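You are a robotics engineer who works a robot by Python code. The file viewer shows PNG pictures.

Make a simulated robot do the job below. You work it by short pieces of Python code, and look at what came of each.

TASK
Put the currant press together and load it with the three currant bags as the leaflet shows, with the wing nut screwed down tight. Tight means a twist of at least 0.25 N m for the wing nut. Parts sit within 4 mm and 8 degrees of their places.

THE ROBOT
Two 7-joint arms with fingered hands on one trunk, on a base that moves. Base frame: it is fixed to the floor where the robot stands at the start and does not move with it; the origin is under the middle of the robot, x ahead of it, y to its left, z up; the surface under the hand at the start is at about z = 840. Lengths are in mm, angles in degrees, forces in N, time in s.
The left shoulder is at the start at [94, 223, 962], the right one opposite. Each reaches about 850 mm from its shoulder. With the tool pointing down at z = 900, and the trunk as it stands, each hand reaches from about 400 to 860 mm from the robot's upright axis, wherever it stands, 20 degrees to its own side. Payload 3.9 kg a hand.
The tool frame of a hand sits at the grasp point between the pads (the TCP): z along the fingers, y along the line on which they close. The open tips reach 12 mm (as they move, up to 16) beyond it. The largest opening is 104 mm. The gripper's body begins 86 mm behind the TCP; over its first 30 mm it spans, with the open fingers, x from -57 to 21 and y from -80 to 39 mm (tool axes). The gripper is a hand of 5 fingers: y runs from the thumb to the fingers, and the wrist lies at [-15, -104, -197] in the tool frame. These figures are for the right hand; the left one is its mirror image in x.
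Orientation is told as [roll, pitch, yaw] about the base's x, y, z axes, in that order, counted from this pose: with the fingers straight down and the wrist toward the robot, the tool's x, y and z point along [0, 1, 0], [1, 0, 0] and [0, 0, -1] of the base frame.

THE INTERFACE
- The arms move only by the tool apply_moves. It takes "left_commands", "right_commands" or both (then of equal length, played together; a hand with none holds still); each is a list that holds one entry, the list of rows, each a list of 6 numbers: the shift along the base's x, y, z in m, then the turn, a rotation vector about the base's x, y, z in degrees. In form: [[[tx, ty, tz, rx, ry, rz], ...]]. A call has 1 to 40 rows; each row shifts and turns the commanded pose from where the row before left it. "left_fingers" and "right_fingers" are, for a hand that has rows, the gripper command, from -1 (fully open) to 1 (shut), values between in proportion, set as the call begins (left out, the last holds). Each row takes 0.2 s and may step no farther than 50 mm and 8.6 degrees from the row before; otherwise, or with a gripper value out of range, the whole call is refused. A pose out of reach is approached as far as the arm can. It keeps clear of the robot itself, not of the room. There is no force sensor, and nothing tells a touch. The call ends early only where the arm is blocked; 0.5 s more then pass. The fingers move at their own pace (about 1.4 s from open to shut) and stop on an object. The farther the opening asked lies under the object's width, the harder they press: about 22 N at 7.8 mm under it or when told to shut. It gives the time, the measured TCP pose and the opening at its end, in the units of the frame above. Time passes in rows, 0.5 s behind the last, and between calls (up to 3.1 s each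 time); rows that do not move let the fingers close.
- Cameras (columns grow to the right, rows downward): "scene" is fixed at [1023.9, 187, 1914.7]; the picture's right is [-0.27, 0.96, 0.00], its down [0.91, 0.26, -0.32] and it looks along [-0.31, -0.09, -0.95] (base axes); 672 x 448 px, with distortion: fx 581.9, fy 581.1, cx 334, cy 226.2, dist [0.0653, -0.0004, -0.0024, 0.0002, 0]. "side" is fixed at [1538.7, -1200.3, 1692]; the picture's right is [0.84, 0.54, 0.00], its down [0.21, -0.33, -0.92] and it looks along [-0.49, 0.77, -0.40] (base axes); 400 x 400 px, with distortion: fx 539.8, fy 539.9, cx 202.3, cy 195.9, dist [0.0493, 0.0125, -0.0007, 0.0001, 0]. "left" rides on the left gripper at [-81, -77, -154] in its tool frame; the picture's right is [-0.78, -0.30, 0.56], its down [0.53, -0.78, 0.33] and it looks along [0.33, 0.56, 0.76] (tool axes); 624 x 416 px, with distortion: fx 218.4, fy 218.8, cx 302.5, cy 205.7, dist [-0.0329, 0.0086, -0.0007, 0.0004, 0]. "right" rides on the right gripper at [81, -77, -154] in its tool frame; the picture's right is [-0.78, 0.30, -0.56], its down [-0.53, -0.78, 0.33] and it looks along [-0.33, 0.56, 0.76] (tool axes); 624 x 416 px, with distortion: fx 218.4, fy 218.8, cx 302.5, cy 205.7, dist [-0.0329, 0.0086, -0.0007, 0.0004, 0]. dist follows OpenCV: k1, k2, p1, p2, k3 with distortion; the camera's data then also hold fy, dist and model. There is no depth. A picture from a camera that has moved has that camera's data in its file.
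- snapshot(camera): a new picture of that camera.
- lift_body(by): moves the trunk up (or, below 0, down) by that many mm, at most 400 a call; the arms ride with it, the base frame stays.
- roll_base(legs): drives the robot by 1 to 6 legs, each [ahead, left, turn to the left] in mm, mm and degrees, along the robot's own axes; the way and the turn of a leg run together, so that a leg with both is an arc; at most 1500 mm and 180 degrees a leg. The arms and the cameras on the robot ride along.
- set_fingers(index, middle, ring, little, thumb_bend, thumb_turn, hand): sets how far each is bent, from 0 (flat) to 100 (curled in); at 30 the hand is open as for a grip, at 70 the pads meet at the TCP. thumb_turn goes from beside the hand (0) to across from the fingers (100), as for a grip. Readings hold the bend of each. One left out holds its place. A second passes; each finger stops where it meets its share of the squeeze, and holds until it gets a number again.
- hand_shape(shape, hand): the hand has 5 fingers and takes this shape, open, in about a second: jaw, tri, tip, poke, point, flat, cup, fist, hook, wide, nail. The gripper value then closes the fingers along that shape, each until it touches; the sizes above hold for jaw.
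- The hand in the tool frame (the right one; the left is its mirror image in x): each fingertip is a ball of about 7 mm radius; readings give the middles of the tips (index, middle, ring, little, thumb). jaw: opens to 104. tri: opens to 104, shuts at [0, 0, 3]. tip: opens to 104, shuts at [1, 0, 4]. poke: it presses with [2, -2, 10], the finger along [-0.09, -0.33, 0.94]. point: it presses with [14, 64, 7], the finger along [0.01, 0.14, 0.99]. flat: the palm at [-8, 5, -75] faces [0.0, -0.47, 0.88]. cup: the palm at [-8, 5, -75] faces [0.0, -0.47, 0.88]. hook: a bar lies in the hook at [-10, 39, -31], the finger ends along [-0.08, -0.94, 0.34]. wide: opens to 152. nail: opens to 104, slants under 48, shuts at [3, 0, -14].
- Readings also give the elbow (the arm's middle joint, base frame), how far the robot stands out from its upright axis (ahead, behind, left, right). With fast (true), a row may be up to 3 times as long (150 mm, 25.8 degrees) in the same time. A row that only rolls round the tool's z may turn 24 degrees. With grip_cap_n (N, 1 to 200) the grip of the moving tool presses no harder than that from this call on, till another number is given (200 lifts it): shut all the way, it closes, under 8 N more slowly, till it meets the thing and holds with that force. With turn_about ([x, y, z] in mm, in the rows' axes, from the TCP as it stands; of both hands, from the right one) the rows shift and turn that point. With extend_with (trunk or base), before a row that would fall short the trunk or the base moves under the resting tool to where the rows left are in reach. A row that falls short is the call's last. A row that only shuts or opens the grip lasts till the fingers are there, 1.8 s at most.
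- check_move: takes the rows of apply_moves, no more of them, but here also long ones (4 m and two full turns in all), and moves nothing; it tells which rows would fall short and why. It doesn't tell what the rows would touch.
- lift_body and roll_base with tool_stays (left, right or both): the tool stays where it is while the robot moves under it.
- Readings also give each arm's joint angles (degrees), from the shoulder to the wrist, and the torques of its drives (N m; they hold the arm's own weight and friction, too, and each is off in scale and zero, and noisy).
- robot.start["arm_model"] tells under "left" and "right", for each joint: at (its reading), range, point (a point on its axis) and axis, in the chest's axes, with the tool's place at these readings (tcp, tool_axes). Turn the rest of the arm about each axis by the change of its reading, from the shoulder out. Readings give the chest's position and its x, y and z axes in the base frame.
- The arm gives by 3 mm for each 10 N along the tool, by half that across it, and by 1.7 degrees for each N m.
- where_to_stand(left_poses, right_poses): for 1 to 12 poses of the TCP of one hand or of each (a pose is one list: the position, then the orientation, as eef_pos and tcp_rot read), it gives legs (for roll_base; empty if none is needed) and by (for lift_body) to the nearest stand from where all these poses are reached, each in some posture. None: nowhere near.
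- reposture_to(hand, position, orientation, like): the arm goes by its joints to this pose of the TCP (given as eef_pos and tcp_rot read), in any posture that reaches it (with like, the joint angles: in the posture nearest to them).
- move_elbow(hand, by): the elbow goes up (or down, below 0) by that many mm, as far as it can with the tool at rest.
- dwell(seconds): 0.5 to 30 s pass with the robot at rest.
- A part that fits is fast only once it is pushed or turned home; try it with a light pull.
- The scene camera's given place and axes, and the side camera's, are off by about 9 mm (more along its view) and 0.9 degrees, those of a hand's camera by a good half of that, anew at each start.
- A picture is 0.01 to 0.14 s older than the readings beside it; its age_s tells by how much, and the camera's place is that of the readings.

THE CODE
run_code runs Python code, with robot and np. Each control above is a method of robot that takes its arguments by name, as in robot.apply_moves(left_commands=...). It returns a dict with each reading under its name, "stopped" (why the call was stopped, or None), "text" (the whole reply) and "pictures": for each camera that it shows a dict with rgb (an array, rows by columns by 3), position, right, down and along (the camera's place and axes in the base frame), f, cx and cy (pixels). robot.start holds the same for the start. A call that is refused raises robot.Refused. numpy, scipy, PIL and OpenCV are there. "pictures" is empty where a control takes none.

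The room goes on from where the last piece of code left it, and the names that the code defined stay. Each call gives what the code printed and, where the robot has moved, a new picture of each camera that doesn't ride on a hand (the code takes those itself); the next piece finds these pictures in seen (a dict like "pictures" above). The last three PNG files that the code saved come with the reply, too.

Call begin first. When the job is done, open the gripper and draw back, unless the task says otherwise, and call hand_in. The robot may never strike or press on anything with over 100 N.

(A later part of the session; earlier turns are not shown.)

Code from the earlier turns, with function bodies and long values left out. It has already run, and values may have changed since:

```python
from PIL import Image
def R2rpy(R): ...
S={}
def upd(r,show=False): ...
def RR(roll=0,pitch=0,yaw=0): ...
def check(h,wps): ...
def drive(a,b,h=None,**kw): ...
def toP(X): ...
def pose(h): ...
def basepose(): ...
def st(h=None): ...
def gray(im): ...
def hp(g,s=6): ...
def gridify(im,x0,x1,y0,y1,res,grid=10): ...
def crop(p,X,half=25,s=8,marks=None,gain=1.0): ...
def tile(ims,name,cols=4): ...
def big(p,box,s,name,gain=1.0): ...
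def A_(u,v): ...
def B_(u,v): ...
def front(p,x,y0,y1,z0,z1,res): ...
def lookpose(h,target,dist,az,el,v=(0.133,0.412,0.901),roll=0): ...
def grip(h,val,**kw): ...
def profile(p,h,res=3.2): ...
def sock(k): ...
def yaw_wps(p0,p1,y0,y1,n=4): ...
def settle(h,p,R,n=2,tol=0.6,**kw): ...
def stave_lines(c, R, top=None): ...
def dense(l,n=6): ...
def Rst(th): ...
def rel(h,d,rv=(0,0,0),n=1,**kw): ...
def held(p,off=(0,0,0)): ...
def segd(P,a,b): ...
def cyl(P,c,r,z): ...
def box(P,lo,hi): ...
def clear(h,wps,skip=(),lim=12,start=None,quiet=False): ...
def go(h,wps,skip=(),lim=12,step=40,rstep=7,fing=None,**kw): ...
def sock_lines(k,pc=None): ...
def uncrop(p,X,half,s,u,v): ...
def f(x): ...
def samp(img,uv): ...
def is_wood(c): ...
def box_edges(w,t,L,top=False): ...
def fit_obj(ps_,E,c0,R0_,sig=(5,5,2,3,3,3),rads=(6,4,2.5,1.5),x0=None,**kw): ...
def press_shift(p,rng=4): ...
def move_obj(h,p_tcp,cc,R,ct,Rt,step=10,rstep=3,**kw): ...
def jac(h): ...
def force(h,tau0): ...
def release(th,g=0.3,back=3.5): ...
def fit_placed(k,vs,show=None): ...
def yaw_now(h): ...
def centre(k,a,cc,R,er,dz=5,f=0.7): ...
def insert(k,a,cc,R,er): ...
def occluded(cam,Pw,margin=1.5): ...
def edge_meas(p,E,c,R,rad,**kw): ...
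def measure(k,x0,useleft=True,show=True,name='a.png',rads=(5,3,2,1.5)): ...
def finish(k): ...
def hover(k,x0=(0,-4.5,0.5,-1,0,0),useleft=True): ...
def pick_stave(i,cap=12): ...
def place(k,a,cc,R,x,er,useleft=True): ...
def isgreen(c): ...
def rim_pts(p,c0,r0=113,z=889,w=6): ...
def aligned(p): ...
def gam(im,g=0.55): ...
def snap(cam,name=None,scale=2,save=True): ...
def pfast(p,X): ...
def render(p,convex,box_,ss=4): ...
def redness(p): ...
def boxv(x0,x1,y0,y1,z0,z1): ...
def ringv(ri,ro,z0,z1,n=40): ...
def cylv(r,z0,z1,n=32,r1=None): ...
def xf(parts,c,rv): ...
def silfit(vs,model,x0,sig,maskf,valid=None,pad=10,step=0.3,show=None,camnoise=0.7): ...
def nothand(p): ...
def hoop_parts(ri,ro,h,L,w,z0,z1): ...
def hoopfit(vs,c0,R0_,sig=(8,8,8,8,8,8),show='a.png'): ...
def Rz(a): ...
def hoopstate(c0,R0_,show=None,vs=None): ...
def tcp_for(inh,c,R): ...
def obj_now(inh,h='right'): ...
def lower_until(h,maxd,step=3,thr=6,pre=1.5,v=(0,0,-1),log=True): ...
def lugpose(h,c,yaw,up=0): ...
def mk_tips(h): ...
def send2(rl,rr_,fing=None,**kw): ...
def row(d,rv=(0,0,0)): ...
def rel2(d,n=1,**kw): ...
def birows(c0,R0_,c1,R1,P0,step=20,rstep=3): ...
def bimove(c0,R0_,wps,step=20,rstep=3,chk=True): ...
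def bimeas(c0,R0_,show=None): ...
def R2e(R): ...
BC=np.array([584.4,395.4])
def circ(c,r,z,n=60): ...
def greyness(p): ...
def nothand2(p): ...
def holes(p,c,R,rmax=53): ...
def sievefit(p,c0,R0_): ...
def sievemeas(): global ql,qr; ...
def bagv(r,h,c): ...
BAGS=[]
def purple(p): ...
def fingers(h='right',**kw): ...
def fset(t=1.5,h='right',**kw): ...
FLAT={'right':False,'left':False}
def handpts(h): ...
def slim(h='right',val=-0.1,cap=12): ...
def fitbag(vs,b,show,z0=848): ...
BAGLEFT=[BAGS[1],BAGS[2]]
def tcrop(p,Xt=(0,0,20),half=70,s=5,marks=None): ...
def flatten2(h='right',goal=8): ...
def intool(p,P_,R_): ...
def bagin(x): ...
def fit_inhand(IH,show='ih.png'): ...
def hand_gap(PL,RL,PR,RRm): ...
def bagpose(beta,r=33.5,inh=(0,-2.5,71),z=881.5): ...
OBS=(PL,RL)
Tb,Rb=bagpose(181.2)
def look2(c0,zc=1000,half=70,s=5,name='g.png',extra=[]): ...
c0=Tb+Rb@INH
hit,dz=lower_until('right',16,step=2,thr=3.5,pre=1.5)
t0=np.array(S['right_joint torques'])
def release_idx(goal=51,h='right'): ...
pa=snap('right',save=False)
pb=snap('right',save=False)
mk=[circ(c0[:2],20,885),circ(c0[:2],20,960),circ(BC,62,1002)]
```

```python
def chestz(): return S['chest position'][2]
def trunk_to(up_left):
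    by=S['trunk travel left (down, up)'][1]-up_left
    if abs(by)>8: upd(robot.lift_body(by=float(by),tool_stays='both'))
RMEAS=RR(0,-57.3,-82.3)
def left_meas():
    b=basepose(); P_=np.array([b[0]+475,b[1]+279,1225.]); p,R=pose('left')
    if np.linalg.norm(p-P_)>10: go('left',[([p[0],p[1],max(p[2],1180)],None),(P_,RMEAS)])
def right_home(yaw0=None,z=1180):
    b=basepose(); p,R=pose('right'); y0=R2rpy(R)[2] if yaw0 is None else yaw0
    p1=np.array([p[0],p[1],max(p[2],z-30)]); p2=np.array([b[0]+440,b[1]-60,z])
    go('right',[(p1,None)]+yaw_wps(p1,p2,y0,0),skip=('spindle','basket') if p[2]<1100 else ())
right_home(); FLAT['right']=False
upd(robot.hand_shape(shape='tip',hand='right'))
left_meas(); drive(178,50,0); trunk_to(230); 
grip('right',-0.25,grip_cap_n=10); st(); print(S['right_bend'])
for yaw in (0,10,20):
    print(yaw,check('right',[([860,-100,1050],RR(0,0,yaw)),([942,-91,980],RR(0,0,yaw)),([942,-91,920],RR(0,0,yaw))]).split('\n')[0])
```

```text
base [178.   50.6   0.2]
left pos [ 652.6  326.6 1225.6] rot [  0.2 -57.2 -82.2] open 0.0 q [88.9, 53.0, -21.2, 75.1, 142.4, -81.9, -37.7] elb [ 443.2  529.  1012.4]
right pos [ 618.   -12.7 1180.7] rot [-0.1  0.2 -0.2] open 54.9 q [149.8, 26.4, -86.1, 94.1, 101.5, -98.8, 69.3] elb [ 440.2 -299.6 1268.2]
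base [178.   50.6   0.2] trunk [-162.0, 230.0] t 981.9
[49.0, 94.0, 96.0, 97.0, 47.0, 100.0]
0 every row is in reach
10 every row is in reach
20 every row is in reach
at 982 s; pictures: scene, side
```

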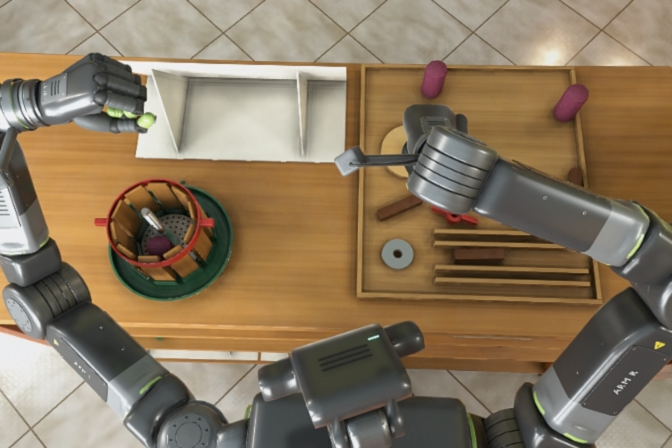

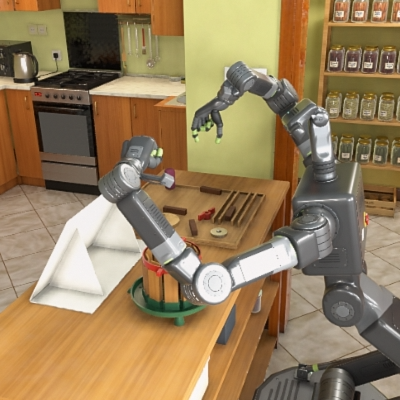

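```python
upd(robot.move_elbow(hand='left',by=80)); print(toP(S['left_elbow']))
grip('right',-0.25); print(S['right_opening'])
def pick_bag(i,yaw,views):
    global BAGLEFT
    V=[]
    for P_,yw in views:
        go('right',[(P_,RR(0,0,yw))]); V.append(snap('right',save=False))
    b=fitbag(V,BAGS[i],'f0.png'); print(b,BAGS[i])
    if np.linalg.norm(b[:2]-BAGS[i][:2])>4: raise Exception('moved')
    BAGS[i][:2]=(b[:2]*2+BAGS[i][:2])/3
    BAGLEFT=[x for x in BAGLEFT if np.linalg.norm(x[:2]-BAGS[i][:2])>20]
    R=RR(0,0,yaw); T=np.r_[BAGS[i][:2],920]+R@[0,2,0]
    go('right',[(T+[0,0,60],R),(T+[0,0,35],R)]); print(T+[0,0,35]-pose('right')[0])
    go('right',[(T,R,12)],skip=('tray',),lim=5); print(pose('right')[0]-T)
    pa=snap('right',save=False)
    grip('right',1,grip_cap_n=10); upd(robot.dwell(seconds=1.0)); print(S['right_bend'],S['right_fingertips'],S['right_opening'])
    if not 32<S['right_opening']<42: raise Exception('grip')
    flatten2(); FLAT['right']=True
    pb=snap('right',save=False)
    rel('right',[0,0,12],n=3); upd(robot.dwell(seconds=1.0))
    pc=snap('right',save=False); print(S['right_fingertips'],S['right_opening'])
    tile([tcrop(p,(0,0,20),66,4) for p in (pa,pb,pc)],'g.png',3)
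pick_bag(1,10,[([840,-150,1000],-10),([870,-120,990],35),([930,-100,985],10)])
```

```text
[ 396.9  558.7 1058. ]
67.3
[941.9 -92.2  21.2  83.7] [942.  -91.8  21.   82.6   6.6]
[-0.1  1.2 -0.1]
[ 0.9  1.6 -1.9]
[57.0, 100.0, 100.0, 100.0, 55.0, 100.0] [[0.7, 23.1, 4.1], [-8.9, -3.6, -58.1], [-24.4, -4.2, -65.8], [-37.0, -5.3, -71.0], [-0.5, -27.9, 3.1]] 36.5
[57.0, 100.0, 95.0, 97.0, 55.0, 100.0] [-26.7, -5.8, -54.6] 36.1
[57.0, 100.0, 86.0, 89.0, 55.0, 100.0] [-26.7, 0.5, -42.3] 36.1
[57.0, 100.0, 79.0, 83.0, 55.0, 100.0] [-28.4, 6.7, -31.3] 36.1
[57.0, 100.0, 71.0, 76.0, 55.0, 100.0] [-26.5, 19.2, -19.5] 36.1
[57.0, 100.0, 54.0, 66.0, 55.0, 100.0] [-28.0, 32.3, -11.5] 35.8
[57.0, 100.0, 38.0, 53.0, 55.0, 100.0] [-28.7, 51.5, -9.2] 35.8
[57.0, 100.0, 26.0, 43.0, 54.0, 100.0] [-29.7, 65.9, -11.6] 36.2
[57.0, 100.0, 21.0, 27.0, 53.0, 100.0] [-31.1, 72.7, -11.5] 36.2
[57.0, 100.0, 18.0, 9.0, 54.0, 100.0] [-31.4, 76.5, -13.2] 36.2
[57.0, 100.0, 15.0, 4.0, 54.0, 100.0] [-31.3, 80.5, -12.8] 36.2
[57.0, 100.0, 12.0, 4.0, 54.0, 100.0] [-31.0, 84.2, -15.5] 36.2
[57.0, 100.0, 10.0, 4.0, 54.0, 100.0] [-32.2, 86.7, -17.4] 36.2
[57.0, 100.0, 10.0, 4.0, 54.0, 100.0] [-32.2, 86.7, -17.4] 36.2
[57.0, 100.0, 10.0, 4.0, 54.0, 100.0] [-32.2, 86.7, -17.4] 36.2
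[57.0, 100.0, 10.0, 4.0, 54.0, 100.0] [-32.2, 86.7, -17.4] 36.2
[57.0, 100.0, 10.0, 4.0, 54.0, 100.0] [-32.2, 86.7, -17.4] 36.2
[57.0, 100.0, 10.0, 4.0, 54.0, 100.0] [[0.7, 23.1, 4.1], [-8.9, -3.6, -58.1], [-32.2, 86.7, -17.4], [-53.4, 73.9, -35.0], [-0.5, -27.9, 3.1]] 36.2
[[0.7, 23.1, 4.1], [-8.9, -3.6, -58.1], [-32.2, 86.7, -17.4], [-53.4, 73.9, -35.0], [-0.5, -27.9, 3.1]] 36.2
at 1015 s; pictures: scene, side, f0.png, g.png
```

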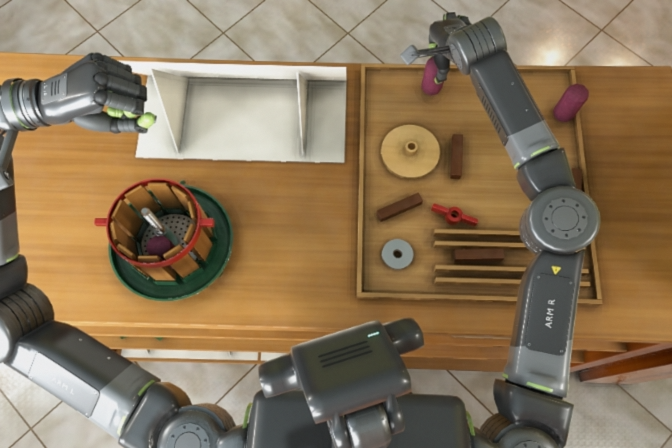

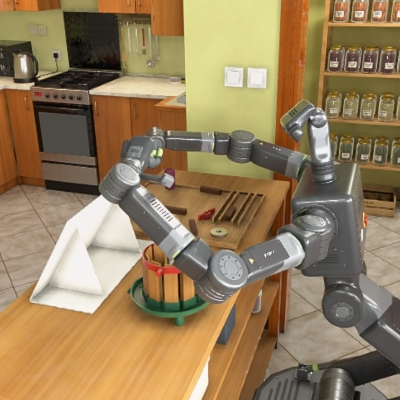

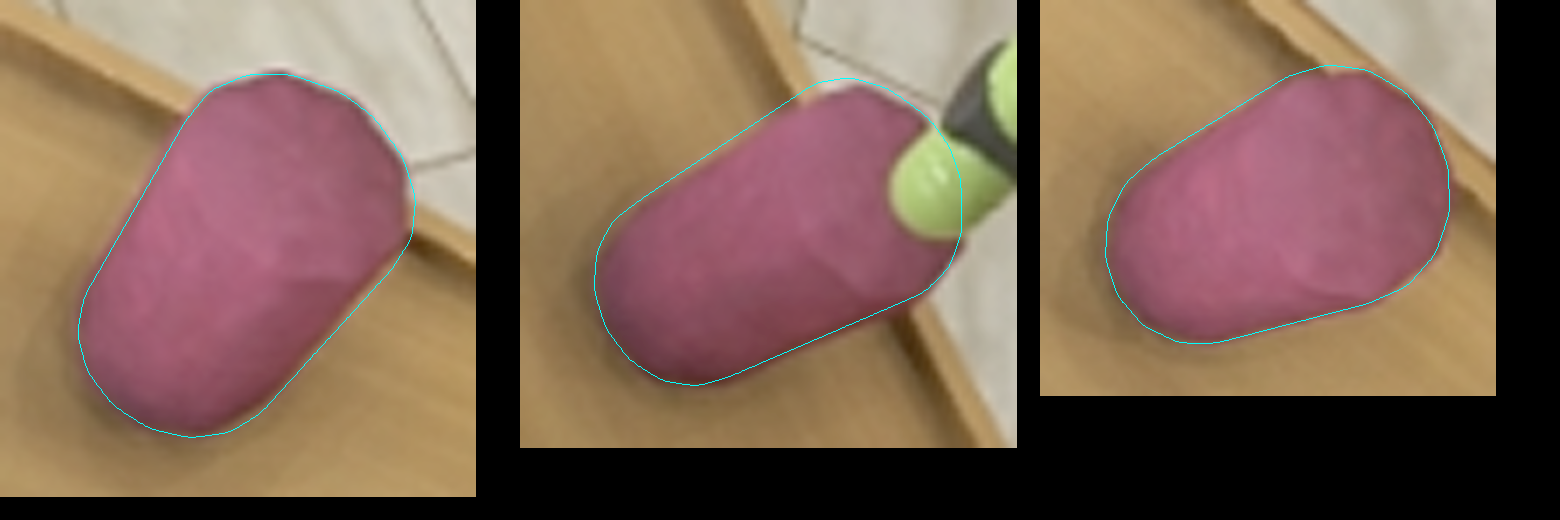

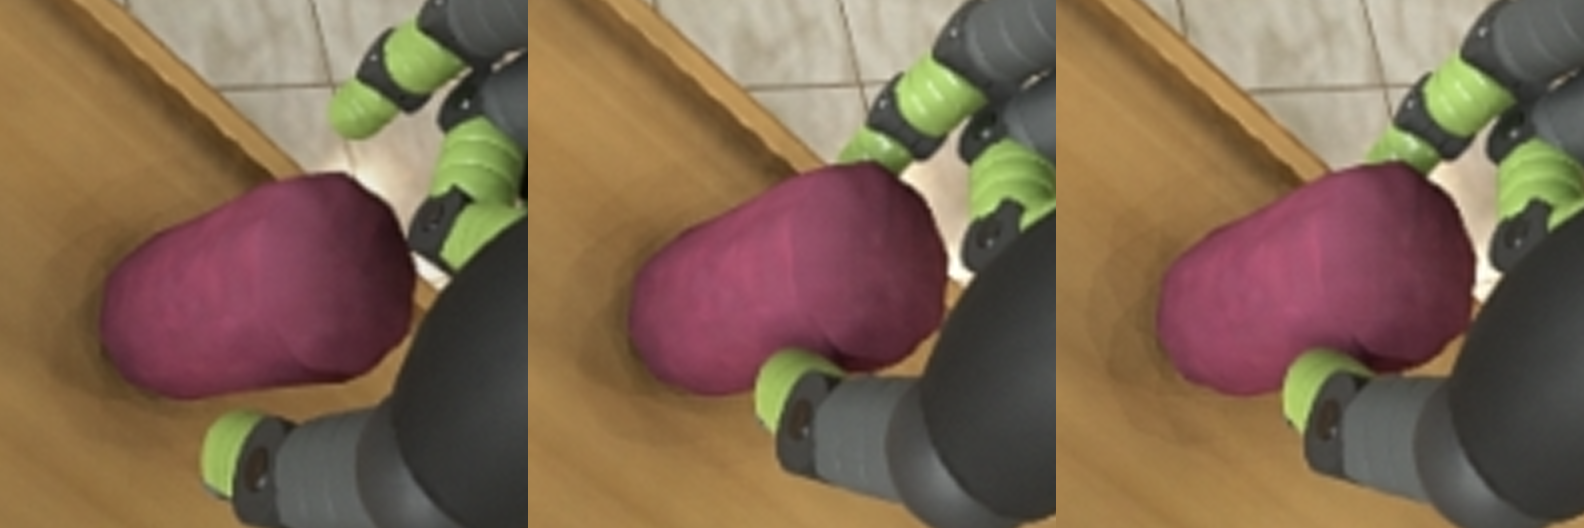

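```python
def measure_bag():
    b=basepose(); M=np.array([b[0]+430,b[1]+8,1190.])
    P_,R=pose('right')
    go('right',[(P_+[0,0,30],R,15),(P_+[-30,0,130],R,25),((P_+M)/2*[1,1,0]+[0,0,1150],RR(0,0,0),30),(M,RR(0,0,0),30)],skip=('tray',))
    upd(robot.dwell(seconds=0.5)); IH=[]
    pl=snap('left',save=False); IH.append(intool(pl,*pose('right'))); pr=snap('right',save=False); IH.append(intool(pr,*pr['tcp']))
    ia=profile(pl,'right')
    go('right',[(M,RR(0,0,60))]); upd(robot.dwell(seconds=0.5))
    IH.append(intool(snap('left',save=False),*pose('right')))
    xb=fit_inhand(IH); print(xb,S['right_opening']); Image.fromarray(ia).save('prof.png'); return xb
xb=measure_bag()
trunk_to(10); drive(140,300,0)
go('left',[(OBS[0]+[0,0,120],None),OBS]); st()
```

```text
[-1.2 -4.3 70.1  1.6  0.5] 36.0
base [139.  302.9   0.4]
left pos [ 587.6  674.8 1082.8] rot [ -0.1  -4.  -55.9] open 0.0 q [49.4, 72.3, -37.6, 93.7, 106.2, -72.4, -42.4] elb [ 242.6  835.1 1204.2]
right pos [ 569.7  309.5 1190.8] rot [ 0.2  0.  59.7] open 36.0 q [105.8, 31.6, -87.5, 104.9, 95.5, -61.0, 17.3] elb [ 430.5  -75.5 1344.9]
base [139.  302.8   0.4] trunk [-379.0, 13.0] t 1033.1
at 1033 s; pictures: scene, side, ih.png, prof.png
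```

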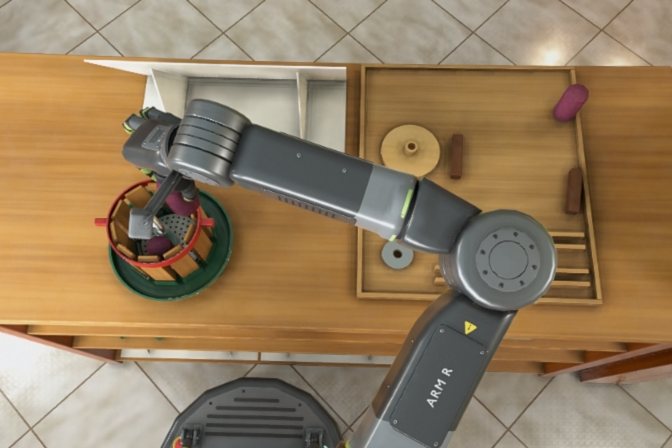

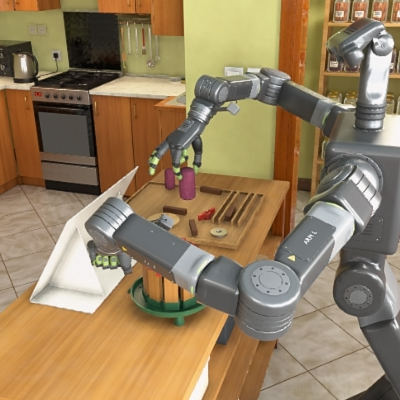

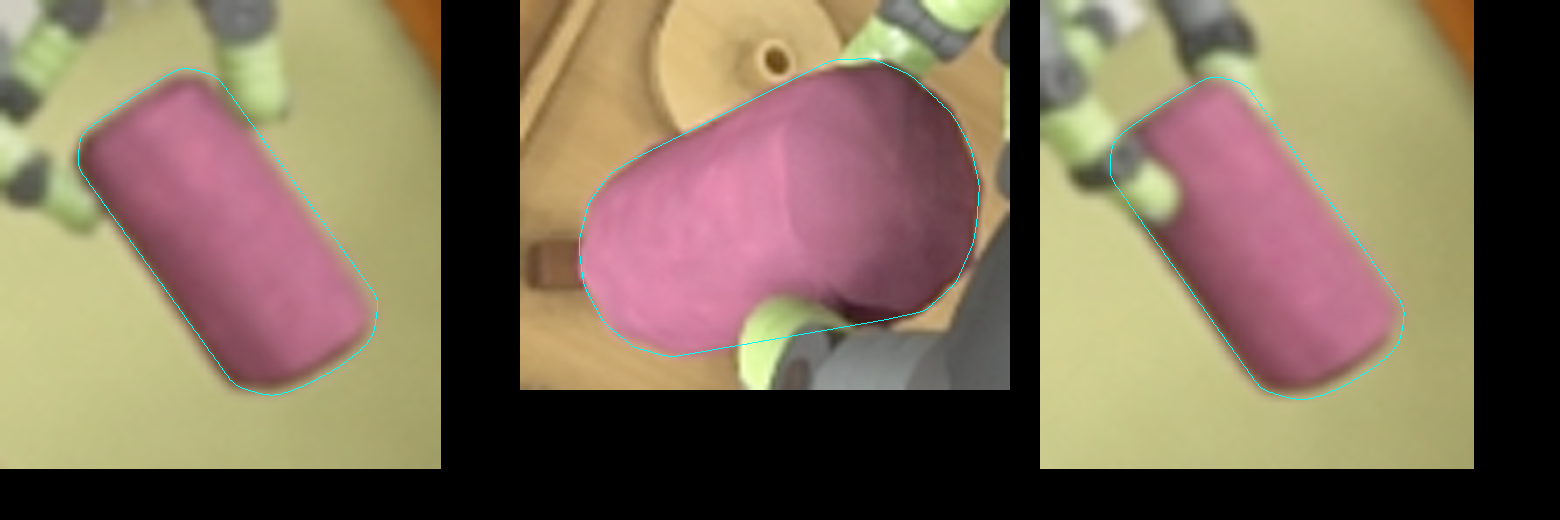

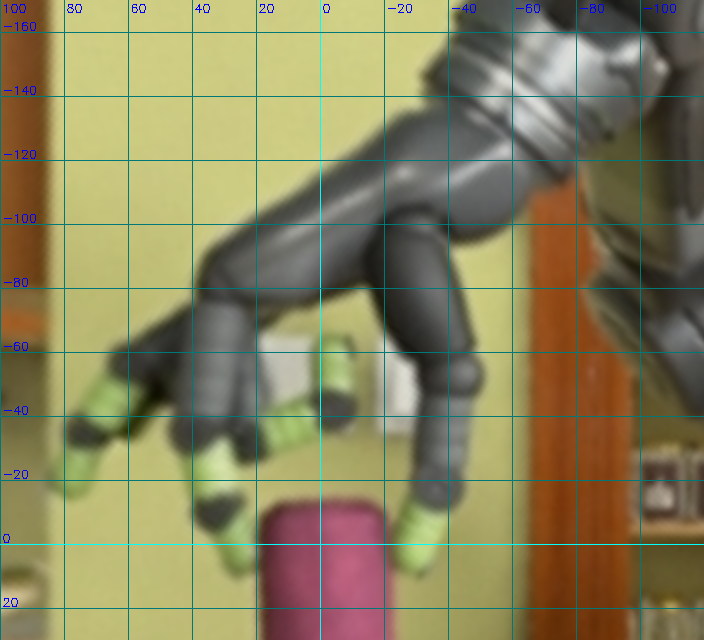

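```python
INH=[-1,-3.3,70]; Tb,Rb=bagpose(61.2,34.5,INH); c0=Tb+Rb@INH; print(Tb)
wps=yaw_wps(pose('right')[0],Tb+[0,0,215],60,151.2)
print(check('right',wps+[(Tb+[0,0,130],Rb),(Tb+[0,0,60],Rb),(Tb+[0,0,-5],Rb)]).split('\n')[0])
go('right',[w+(25,) for w in wps]); go('right',[(Tb+[0,0,130],Rb,15)]); upd(robot.dwell(seconds=0.5)); st('right')
look2(c0,1030);
```

```text
[597.6 426.3 951.5]
right hand would fall short: row 7 (row 7: joint 2 at its end (1 is at the shoulder); short by 11.0 mm and 0.0 degrees; the last pose is in reach with the trunk moved by -50.0 mm; with extend_with the robot looks for a place from which the rows are in reach)
right pos [ 597.6  423.9 1081.8] rot [  0.   -0.4 151.3] open 36.0 q [91.6, -16.1, -89.0, 26.7, 126.2, -102.0, -103.9] elb [ 460.7  191.2 1273. ]
base [139.  302.8   0.4] trunk [-379.0, 13.0] t 1040.2
at 1040 s; pictures: scene, side, g.png
```

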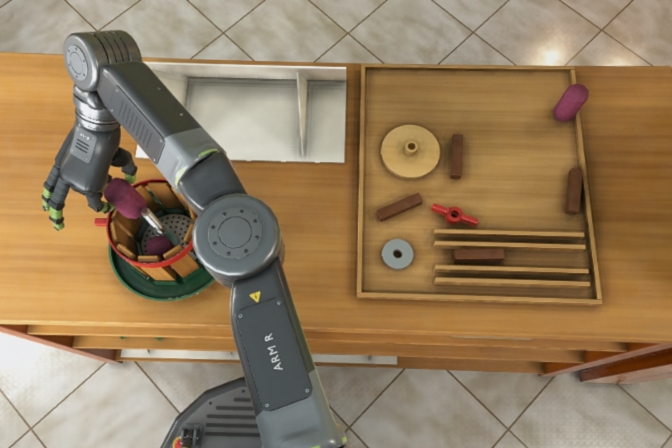

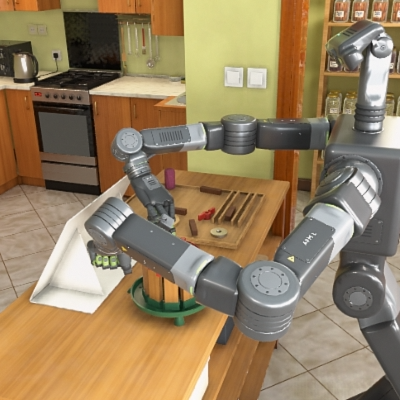

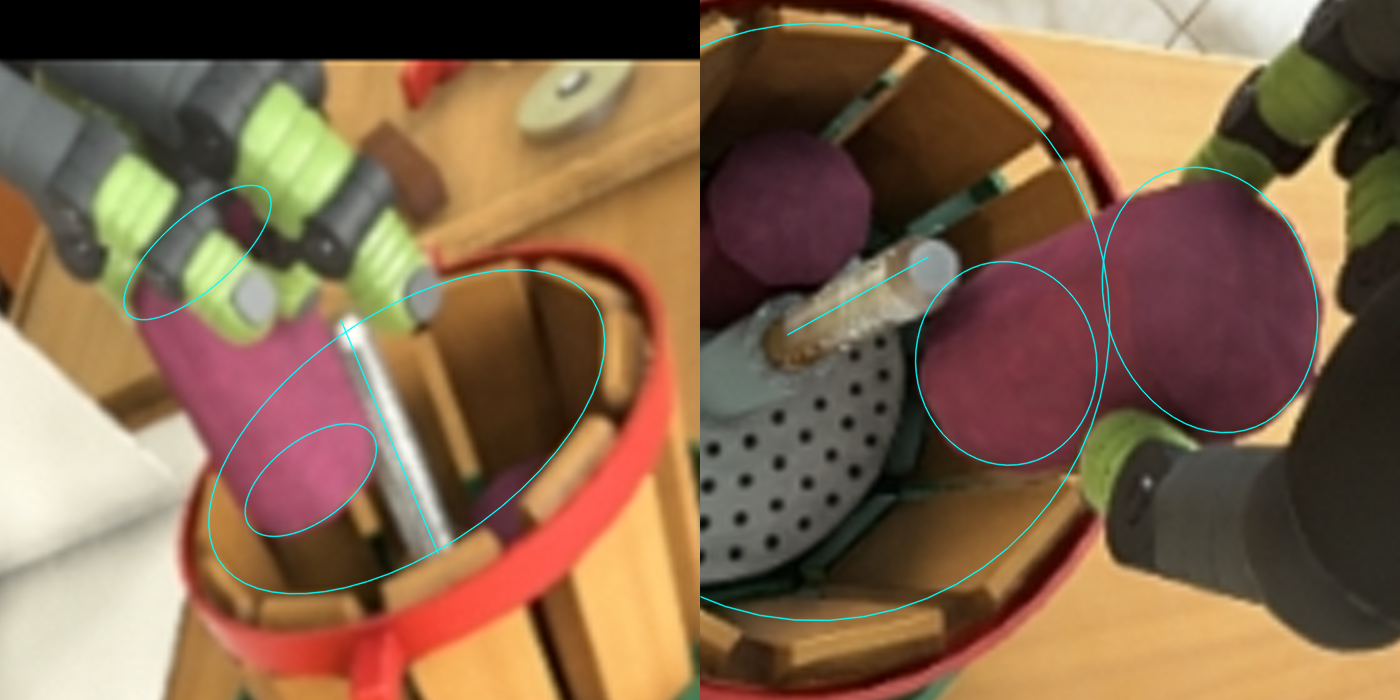

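```python
go('right',[(Tb+[0,0,190],Rb,15)])
drive(160,380,tool_stays='both'); trunk_to(60); st()
print(check('right',[(Tb+[0,0,130],Rb),(Tb+[0,0,60],Rb),(Tb+[0,0,-8],Rb)]).split('\n')[0])
```

```text
base [162.4 377.2   0.6]
left pos [ 587.9  675.2 1081.9] rot [ -0.1  -4.2 -55.9] open 0.0 q [57.5, 71.1, -39.3, 108.0, 102.3, -73.3, -24.1] elb [ 280.3  907.2 1164.8]
right pos [ 595.4  426.5 1142.1] rot [  0.2   0.5 151.5] open 35.8 q [101.8, 2.7, -85.2, 54.7, 133.3, -103.4, -89.9] elb [ 500.3  161.5 1278.6]
base [162.4 377.2   0.6] trunk [-331.0, 60.0] t 1046.4
every row is in reach
at 1046 s; pictures: scene, side
```

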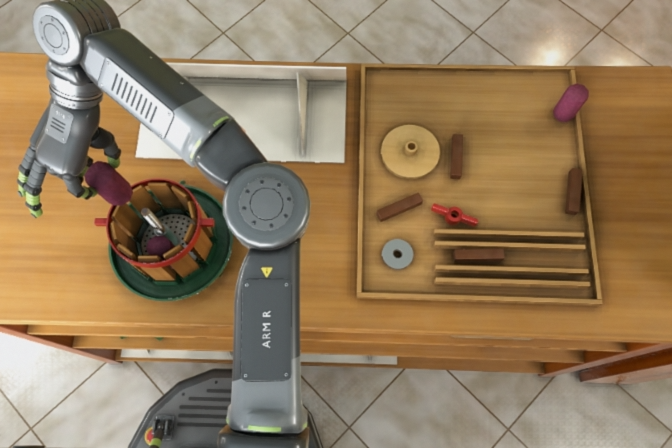

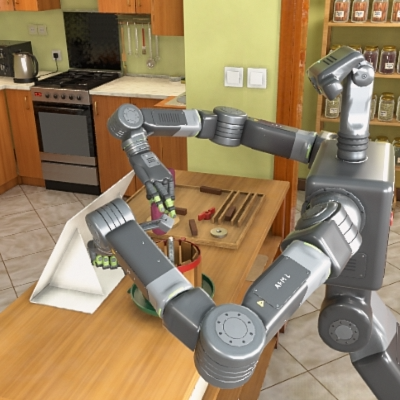

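```python
def descend(Tg,zrel,step=8,thr=7,h='right',Rg=None,corr=True):
    # go down to Tg[2]+zrel, force watched; correct xy by the mean of the last readings
    rel(h,[0,0,-2]); t0=np.array(S[h+'_joint torques']); E=[]; L=[]
    while True:
        p,R=pose(h); E.append(p[:2]-Tg[:2]); left=p[2]-(Tg[2]+zrel)
        if left<1: break
        d=np.array([0,0,-min(step,left)])
        if corr and len(E)>=4: d[:2]=-np.clip(np.mean(E,0),-2,2); E=[]
        rel(h,d); F=force(h,t0); L.append((round(float(pose(h)[0][2]-Tg[2]),1),round(float(F[2]),1)))
        if F[2]>thr: print('CONTACT',F); print(L); return True
    print(L,'xy err',np.mean(E,0)); return False
go('right',[(Tb+[0,0,140],Rb,15)])
hit=descend(Tb,14)
if not hit:
    hit,dz=lower_until('right',15,step=2,thr=3.5,pre=1.5)
print(hit,pose('right')[0]-Tb,R2rpy(pose('right')[1]),S['right_fingertips'],S['right_opening'])
look2(c0,990);
```

```text
[(129.0, 0.6), (120.9, -0.5), (113.2, 0.5), (105.8, 0.0), (97.1, 0.4), (89.4, -0.9), (81.7, -0.0), (73.3, -0.4), (64.3, -0.6), (55.2, 0.1), (48.6, -1.4), (41.0, 0.1), (33.6, -0.4), (26.4, 0.3), (16.1, -0.0), (15.4, 0.6), (12.6, -0.3)] xy err [-0.1 -0.3]
[(3.5, 4.9, -0.0), (5.5, 5.9, 0.9), (7.5, 8.2, -0.5), (9.5, 11.4, 0.7), (11.5, 11.7, -0.1), (13.5, 14.4, 1.7), (15.5, 15.7, 0.8)]
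False [-0.5  0.3 -1.3] [ -0.1   0.  151.3] [[0.7, 23.1, 4.1], [-8.9, -3.6, -58.1], [-32.2, 86.7, -17.4], [-53.4, 73.9, -35.0], [-0.5, -27.9, 3.1]] 35.8
at 1064 s; pictures: scene, side, g.png
```

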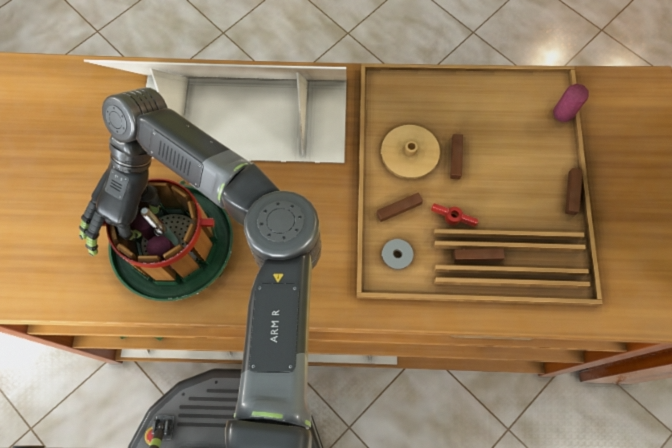

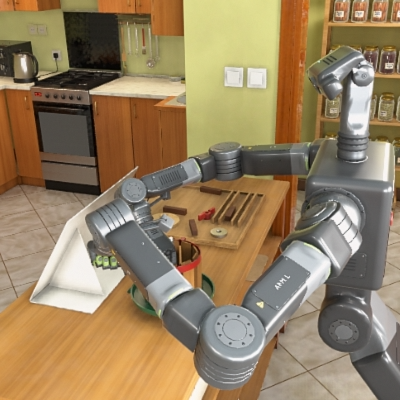

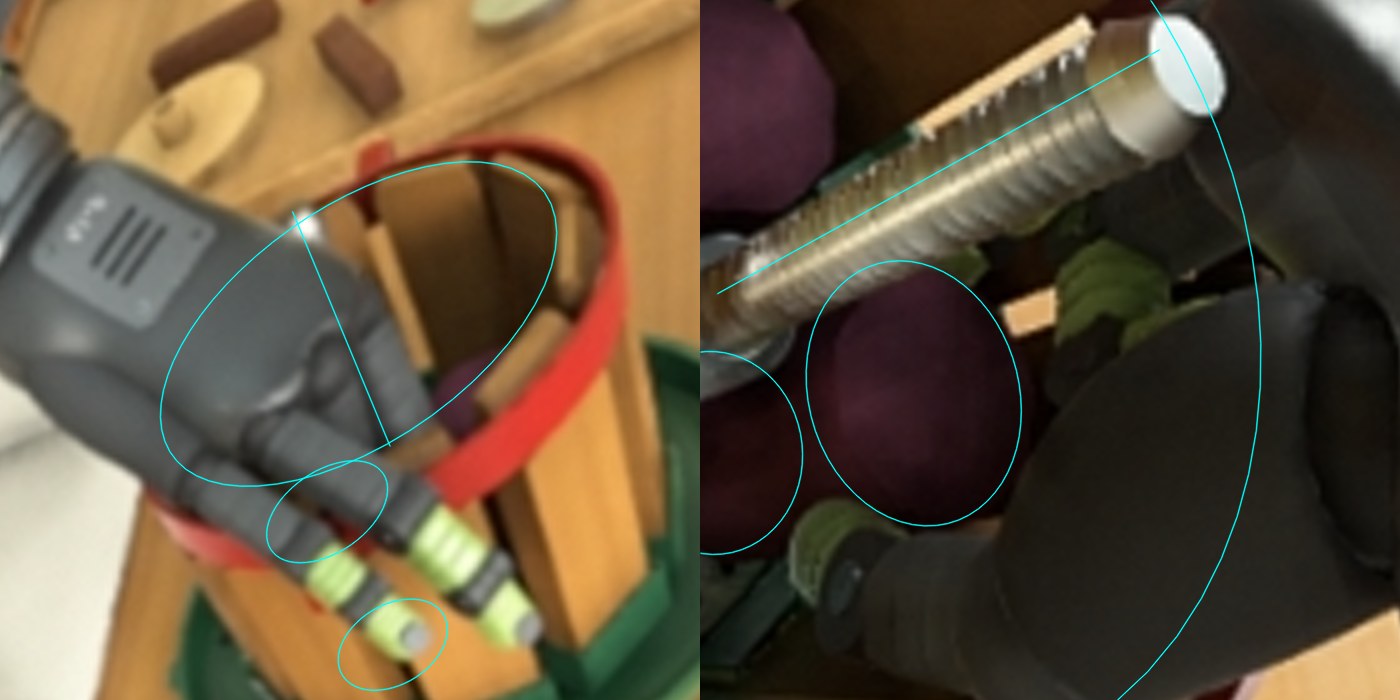

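```python
hit,dz=lower_until('right',3.5,step=1.2,thr=3,pre=0.8); print(pose('right')[0]-Tb)
def let_go(name='g.png'):
    t0=np.array(S['right_joint torques']); release_idx(); print(force('right',t0))
    rel('right',Rb@[0,-1.5,0]+[0,0,1]); rel('right',[0,0,14],n=5)
    pa=snap('right',save=False); print(force('right',t0))
    rel('right',[0,0,100],n=8); upd(robot.dwell(seconds=0.5))
    pb=snap('right',save=False)
    mk=[circ(c0[:2],20,885),circ(c0[:2],20,959),circ(BC,62,1002)]
    tile([crop(p,[*c0[:2],950],60,6,marks=mk,gain=1.6) for p in (pa,pb)],name,2); st('right'); return pb
pb2=let_go()
```

```text
[(2.0, 1.5, 2.2), (3.2, 1.9, 4.5)]
[ 1.3  0.7 -2.5]
[52.0, 100.0, 10.0, 4.0, 51.0, 100.0] [-0.4, 31.2, 4.0] [-0.6, -29.2, 2.6] 43.9
[51.0, 100.0, 10.0, 4.0, 51.0, 100.0] [5.5, 32.3, 4.3] [-0.6, -29.2, 2.6] 45.4
[ 0.5  0.4 -4.6]
[ 0.6  0.5 -3.9]
right pos [ 599.   425.8 1060.5] rot [ -0.1   0.  151.3] open 45.2 q [94.5, 4.5, -88.2, 58.6, 129.0, -96.8, -93.4] elb [ 506.7  150.8 1238.9]
base [162.4 377.2   0.6] trunk [-331.0, 60.0] t 1073.0
at 1073 s; pictures: scene, side, g.png
```

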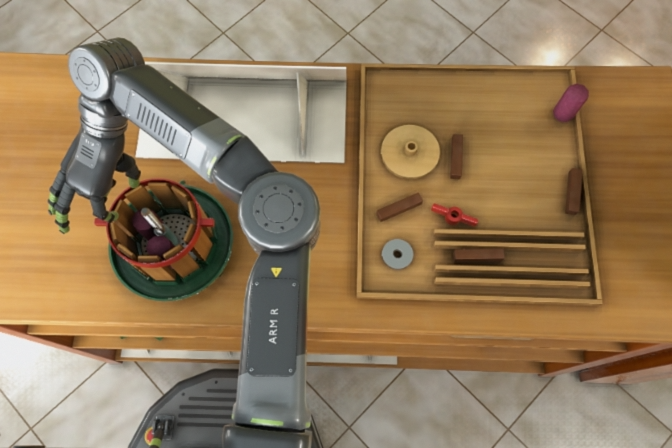

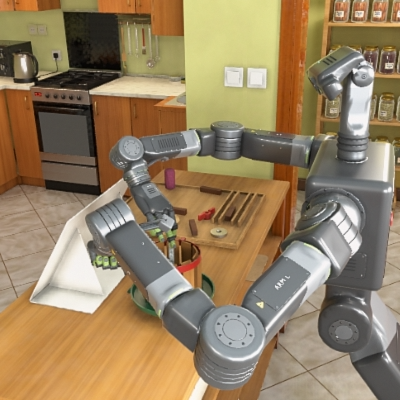

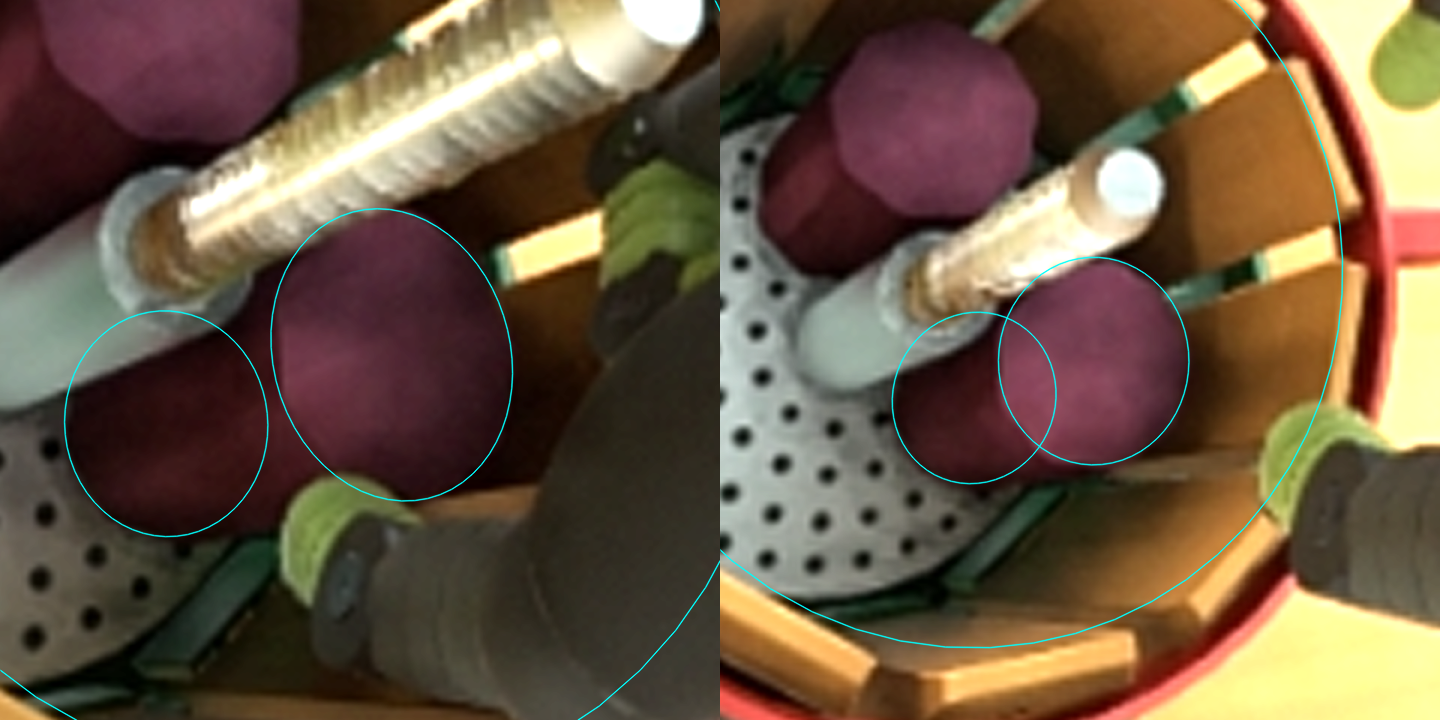

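```python
right_home(); FLAT['right']=False
upd(robot.hand_shape(shape='tip',hand='right'))
left_meas(); drive(178,20,0); trunk_to(200); upd(robot.move_elbow(hand='left',by=80))
grip('right',-0.25,grip_cap_n=10); st(); print(S['right_bend'])
for yaw in (-20,-10,0,10):
    print(yaw,check('right',[([820,-330,1050],RR(0,0,yaw)),([895,-356,980],RR(0,0,yaw)),([895,-356,920],RR(0,0,yaw))]).split('\n')[0])
```

```text
base [173.7  24.6  -0.5]
left pos [ 655.   293.1 1225.7] rot [  0.2 -57.1 -83.3] open 0.0 q [94.3, 63.0, -49.3, 75.1, 161.8, -75.7, -54.7] elb [ 392.9  529.2 1074. ]
right pos [ 613.   -45.  1179.1] rot [ 0.  -0.1 -1. ] open 65.6 q [157.8, 26.4, -106.2, 99.1, 109.1, -81.8, 68.9] elb [ 379.5 -330.6 1330.9]
base [173.7  24.8  -0.5] trunk [-192.0, 200.0] t 1092.6
[45.0, 93.0, 95.0, 96.0, 45.0, 100.0]
-20 every row is in reach
-10 every row is in reach
0 every row is in reach
10 every row is in reach
at 1093 s; pictures: scene, side
```

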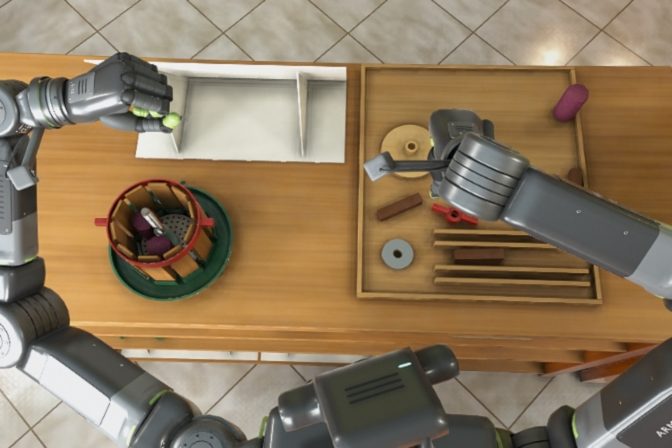

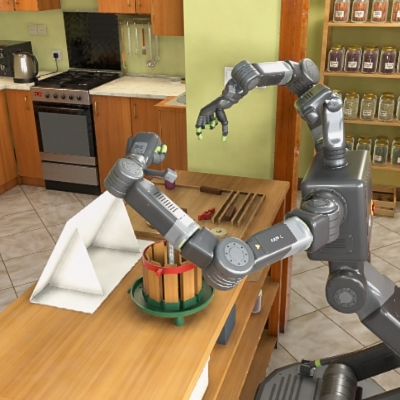

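```python
for P_,yw in [([780,-120,1100],0),([830,-230,1030],-10),([830,-300,1005],-20)]:
    go('right',[(P_,RR(0,0,yw))]); e=toP(S['right_elbow']); print(e)
    if e[1]<-470: break
p=snap('right','b3')
```

```text
[ 457.2 -342.2 1249.5]
[ 458.7 -379.7 1216.4]
[ 448.2 -402.5 1196.7]
at 1096 s; pictures: scene, side, b3.png
```

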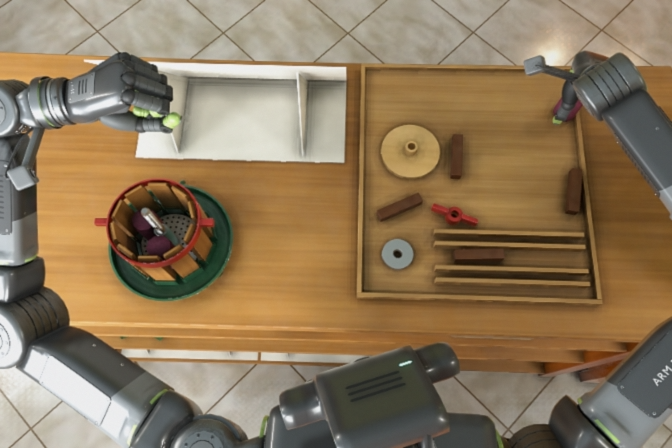

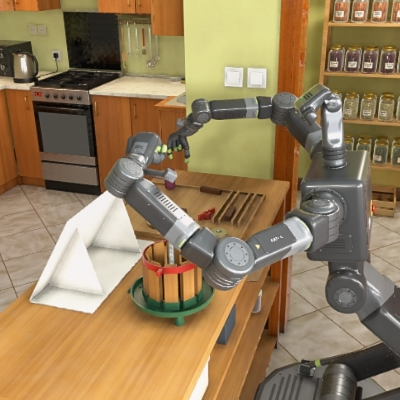

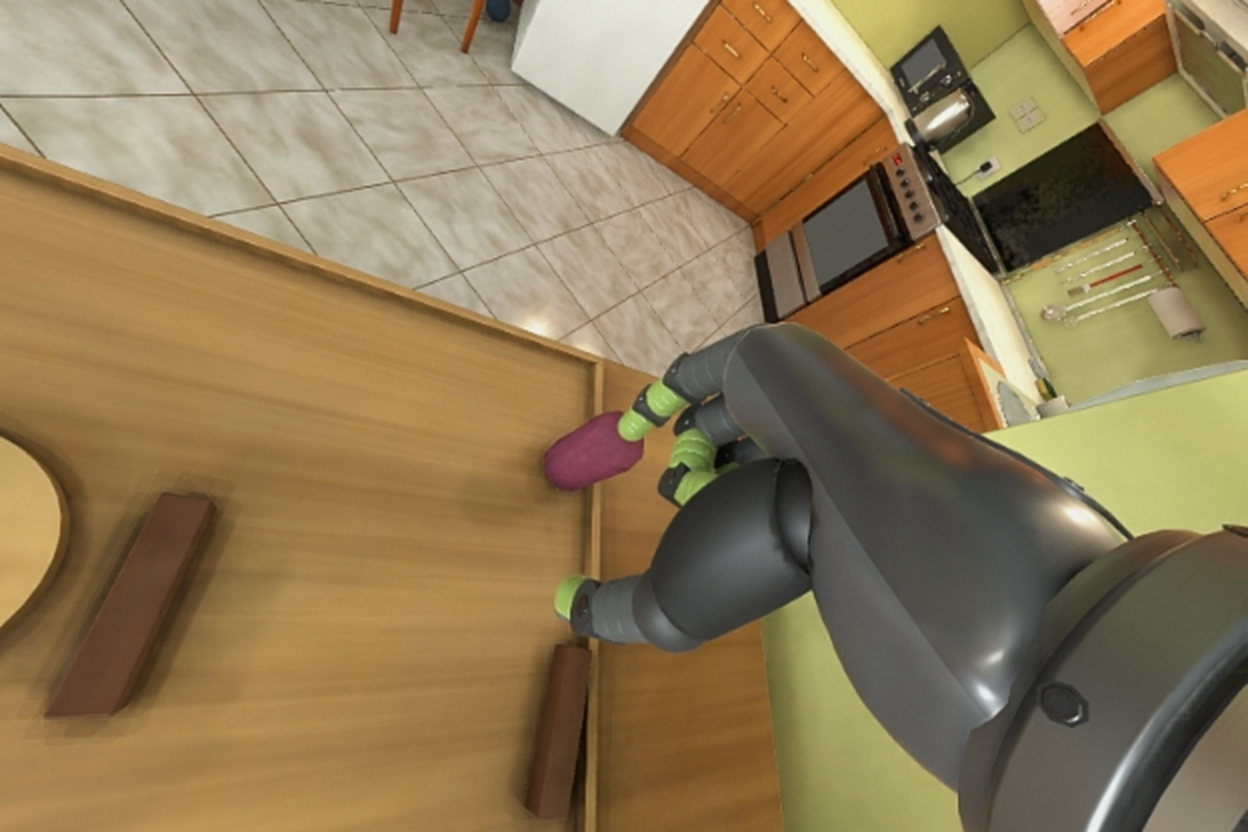

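```python
def flatten2(h='right',goal=8):
    last=None
    for i in range(16):
        upd(robot.set_fingers(hand=h,ring=0,little=0))
        if max(S[h+'_bend'][2:4])<goal or last==S[h+'_bend'][2:4]: break
        last=S[h+'_bend'][2:4]
    upd(robot.dwell(seconds=1.0)); print(S[h+'_bend'],S[h+'_fingertips'],S[h+'_opening'])
BAGS[2][2:4]=[21,83]
pick_bag(2,-10,[([815,-365,1000],-30),([850,-385,990],10),([885,-362,985],-10)]); print(toP(S['right_elbow']))
```

```text
[ 892.8 -356.7   21.    83.8] [ 894.6 -356.5   21.    83.     4.1]
[-3.   1.3 -0.3]
[-1.4  0.9  0.5]
[57.0, 100.0, 100.0, 100.0, 55.0, 100.0] [[0.0, 22.8, 4.0], [-8.9, -2.1, -59.3], [-24.4, -4.0, -66.5], [-36.3, -5.3, -70.2], [0.4, -28.2, 3.1]] 35.8
[57.0, 100.0, 5.0, 5.0, 54.0, 100.0] [[0.0, 22.8, 4.0], [-8.9, -2.1, -59.3], [-33.0, 92.3, -19.3], [-51.5, 73.7, -33.8], [0.1, -27.1, 2.6]] 35.1
[[0.0, 22.8, 4.0], [-8.9, -2.1, -59.3], [-33.0, 92.3, -19.3], [-52.1, 74.2, -34.8], [0.1, -27.1, 2.6]] 35.1
[ 485.8 -385.3 1142.6]
at 1123 s; pictures: scene, side, f0.png, g.png
```

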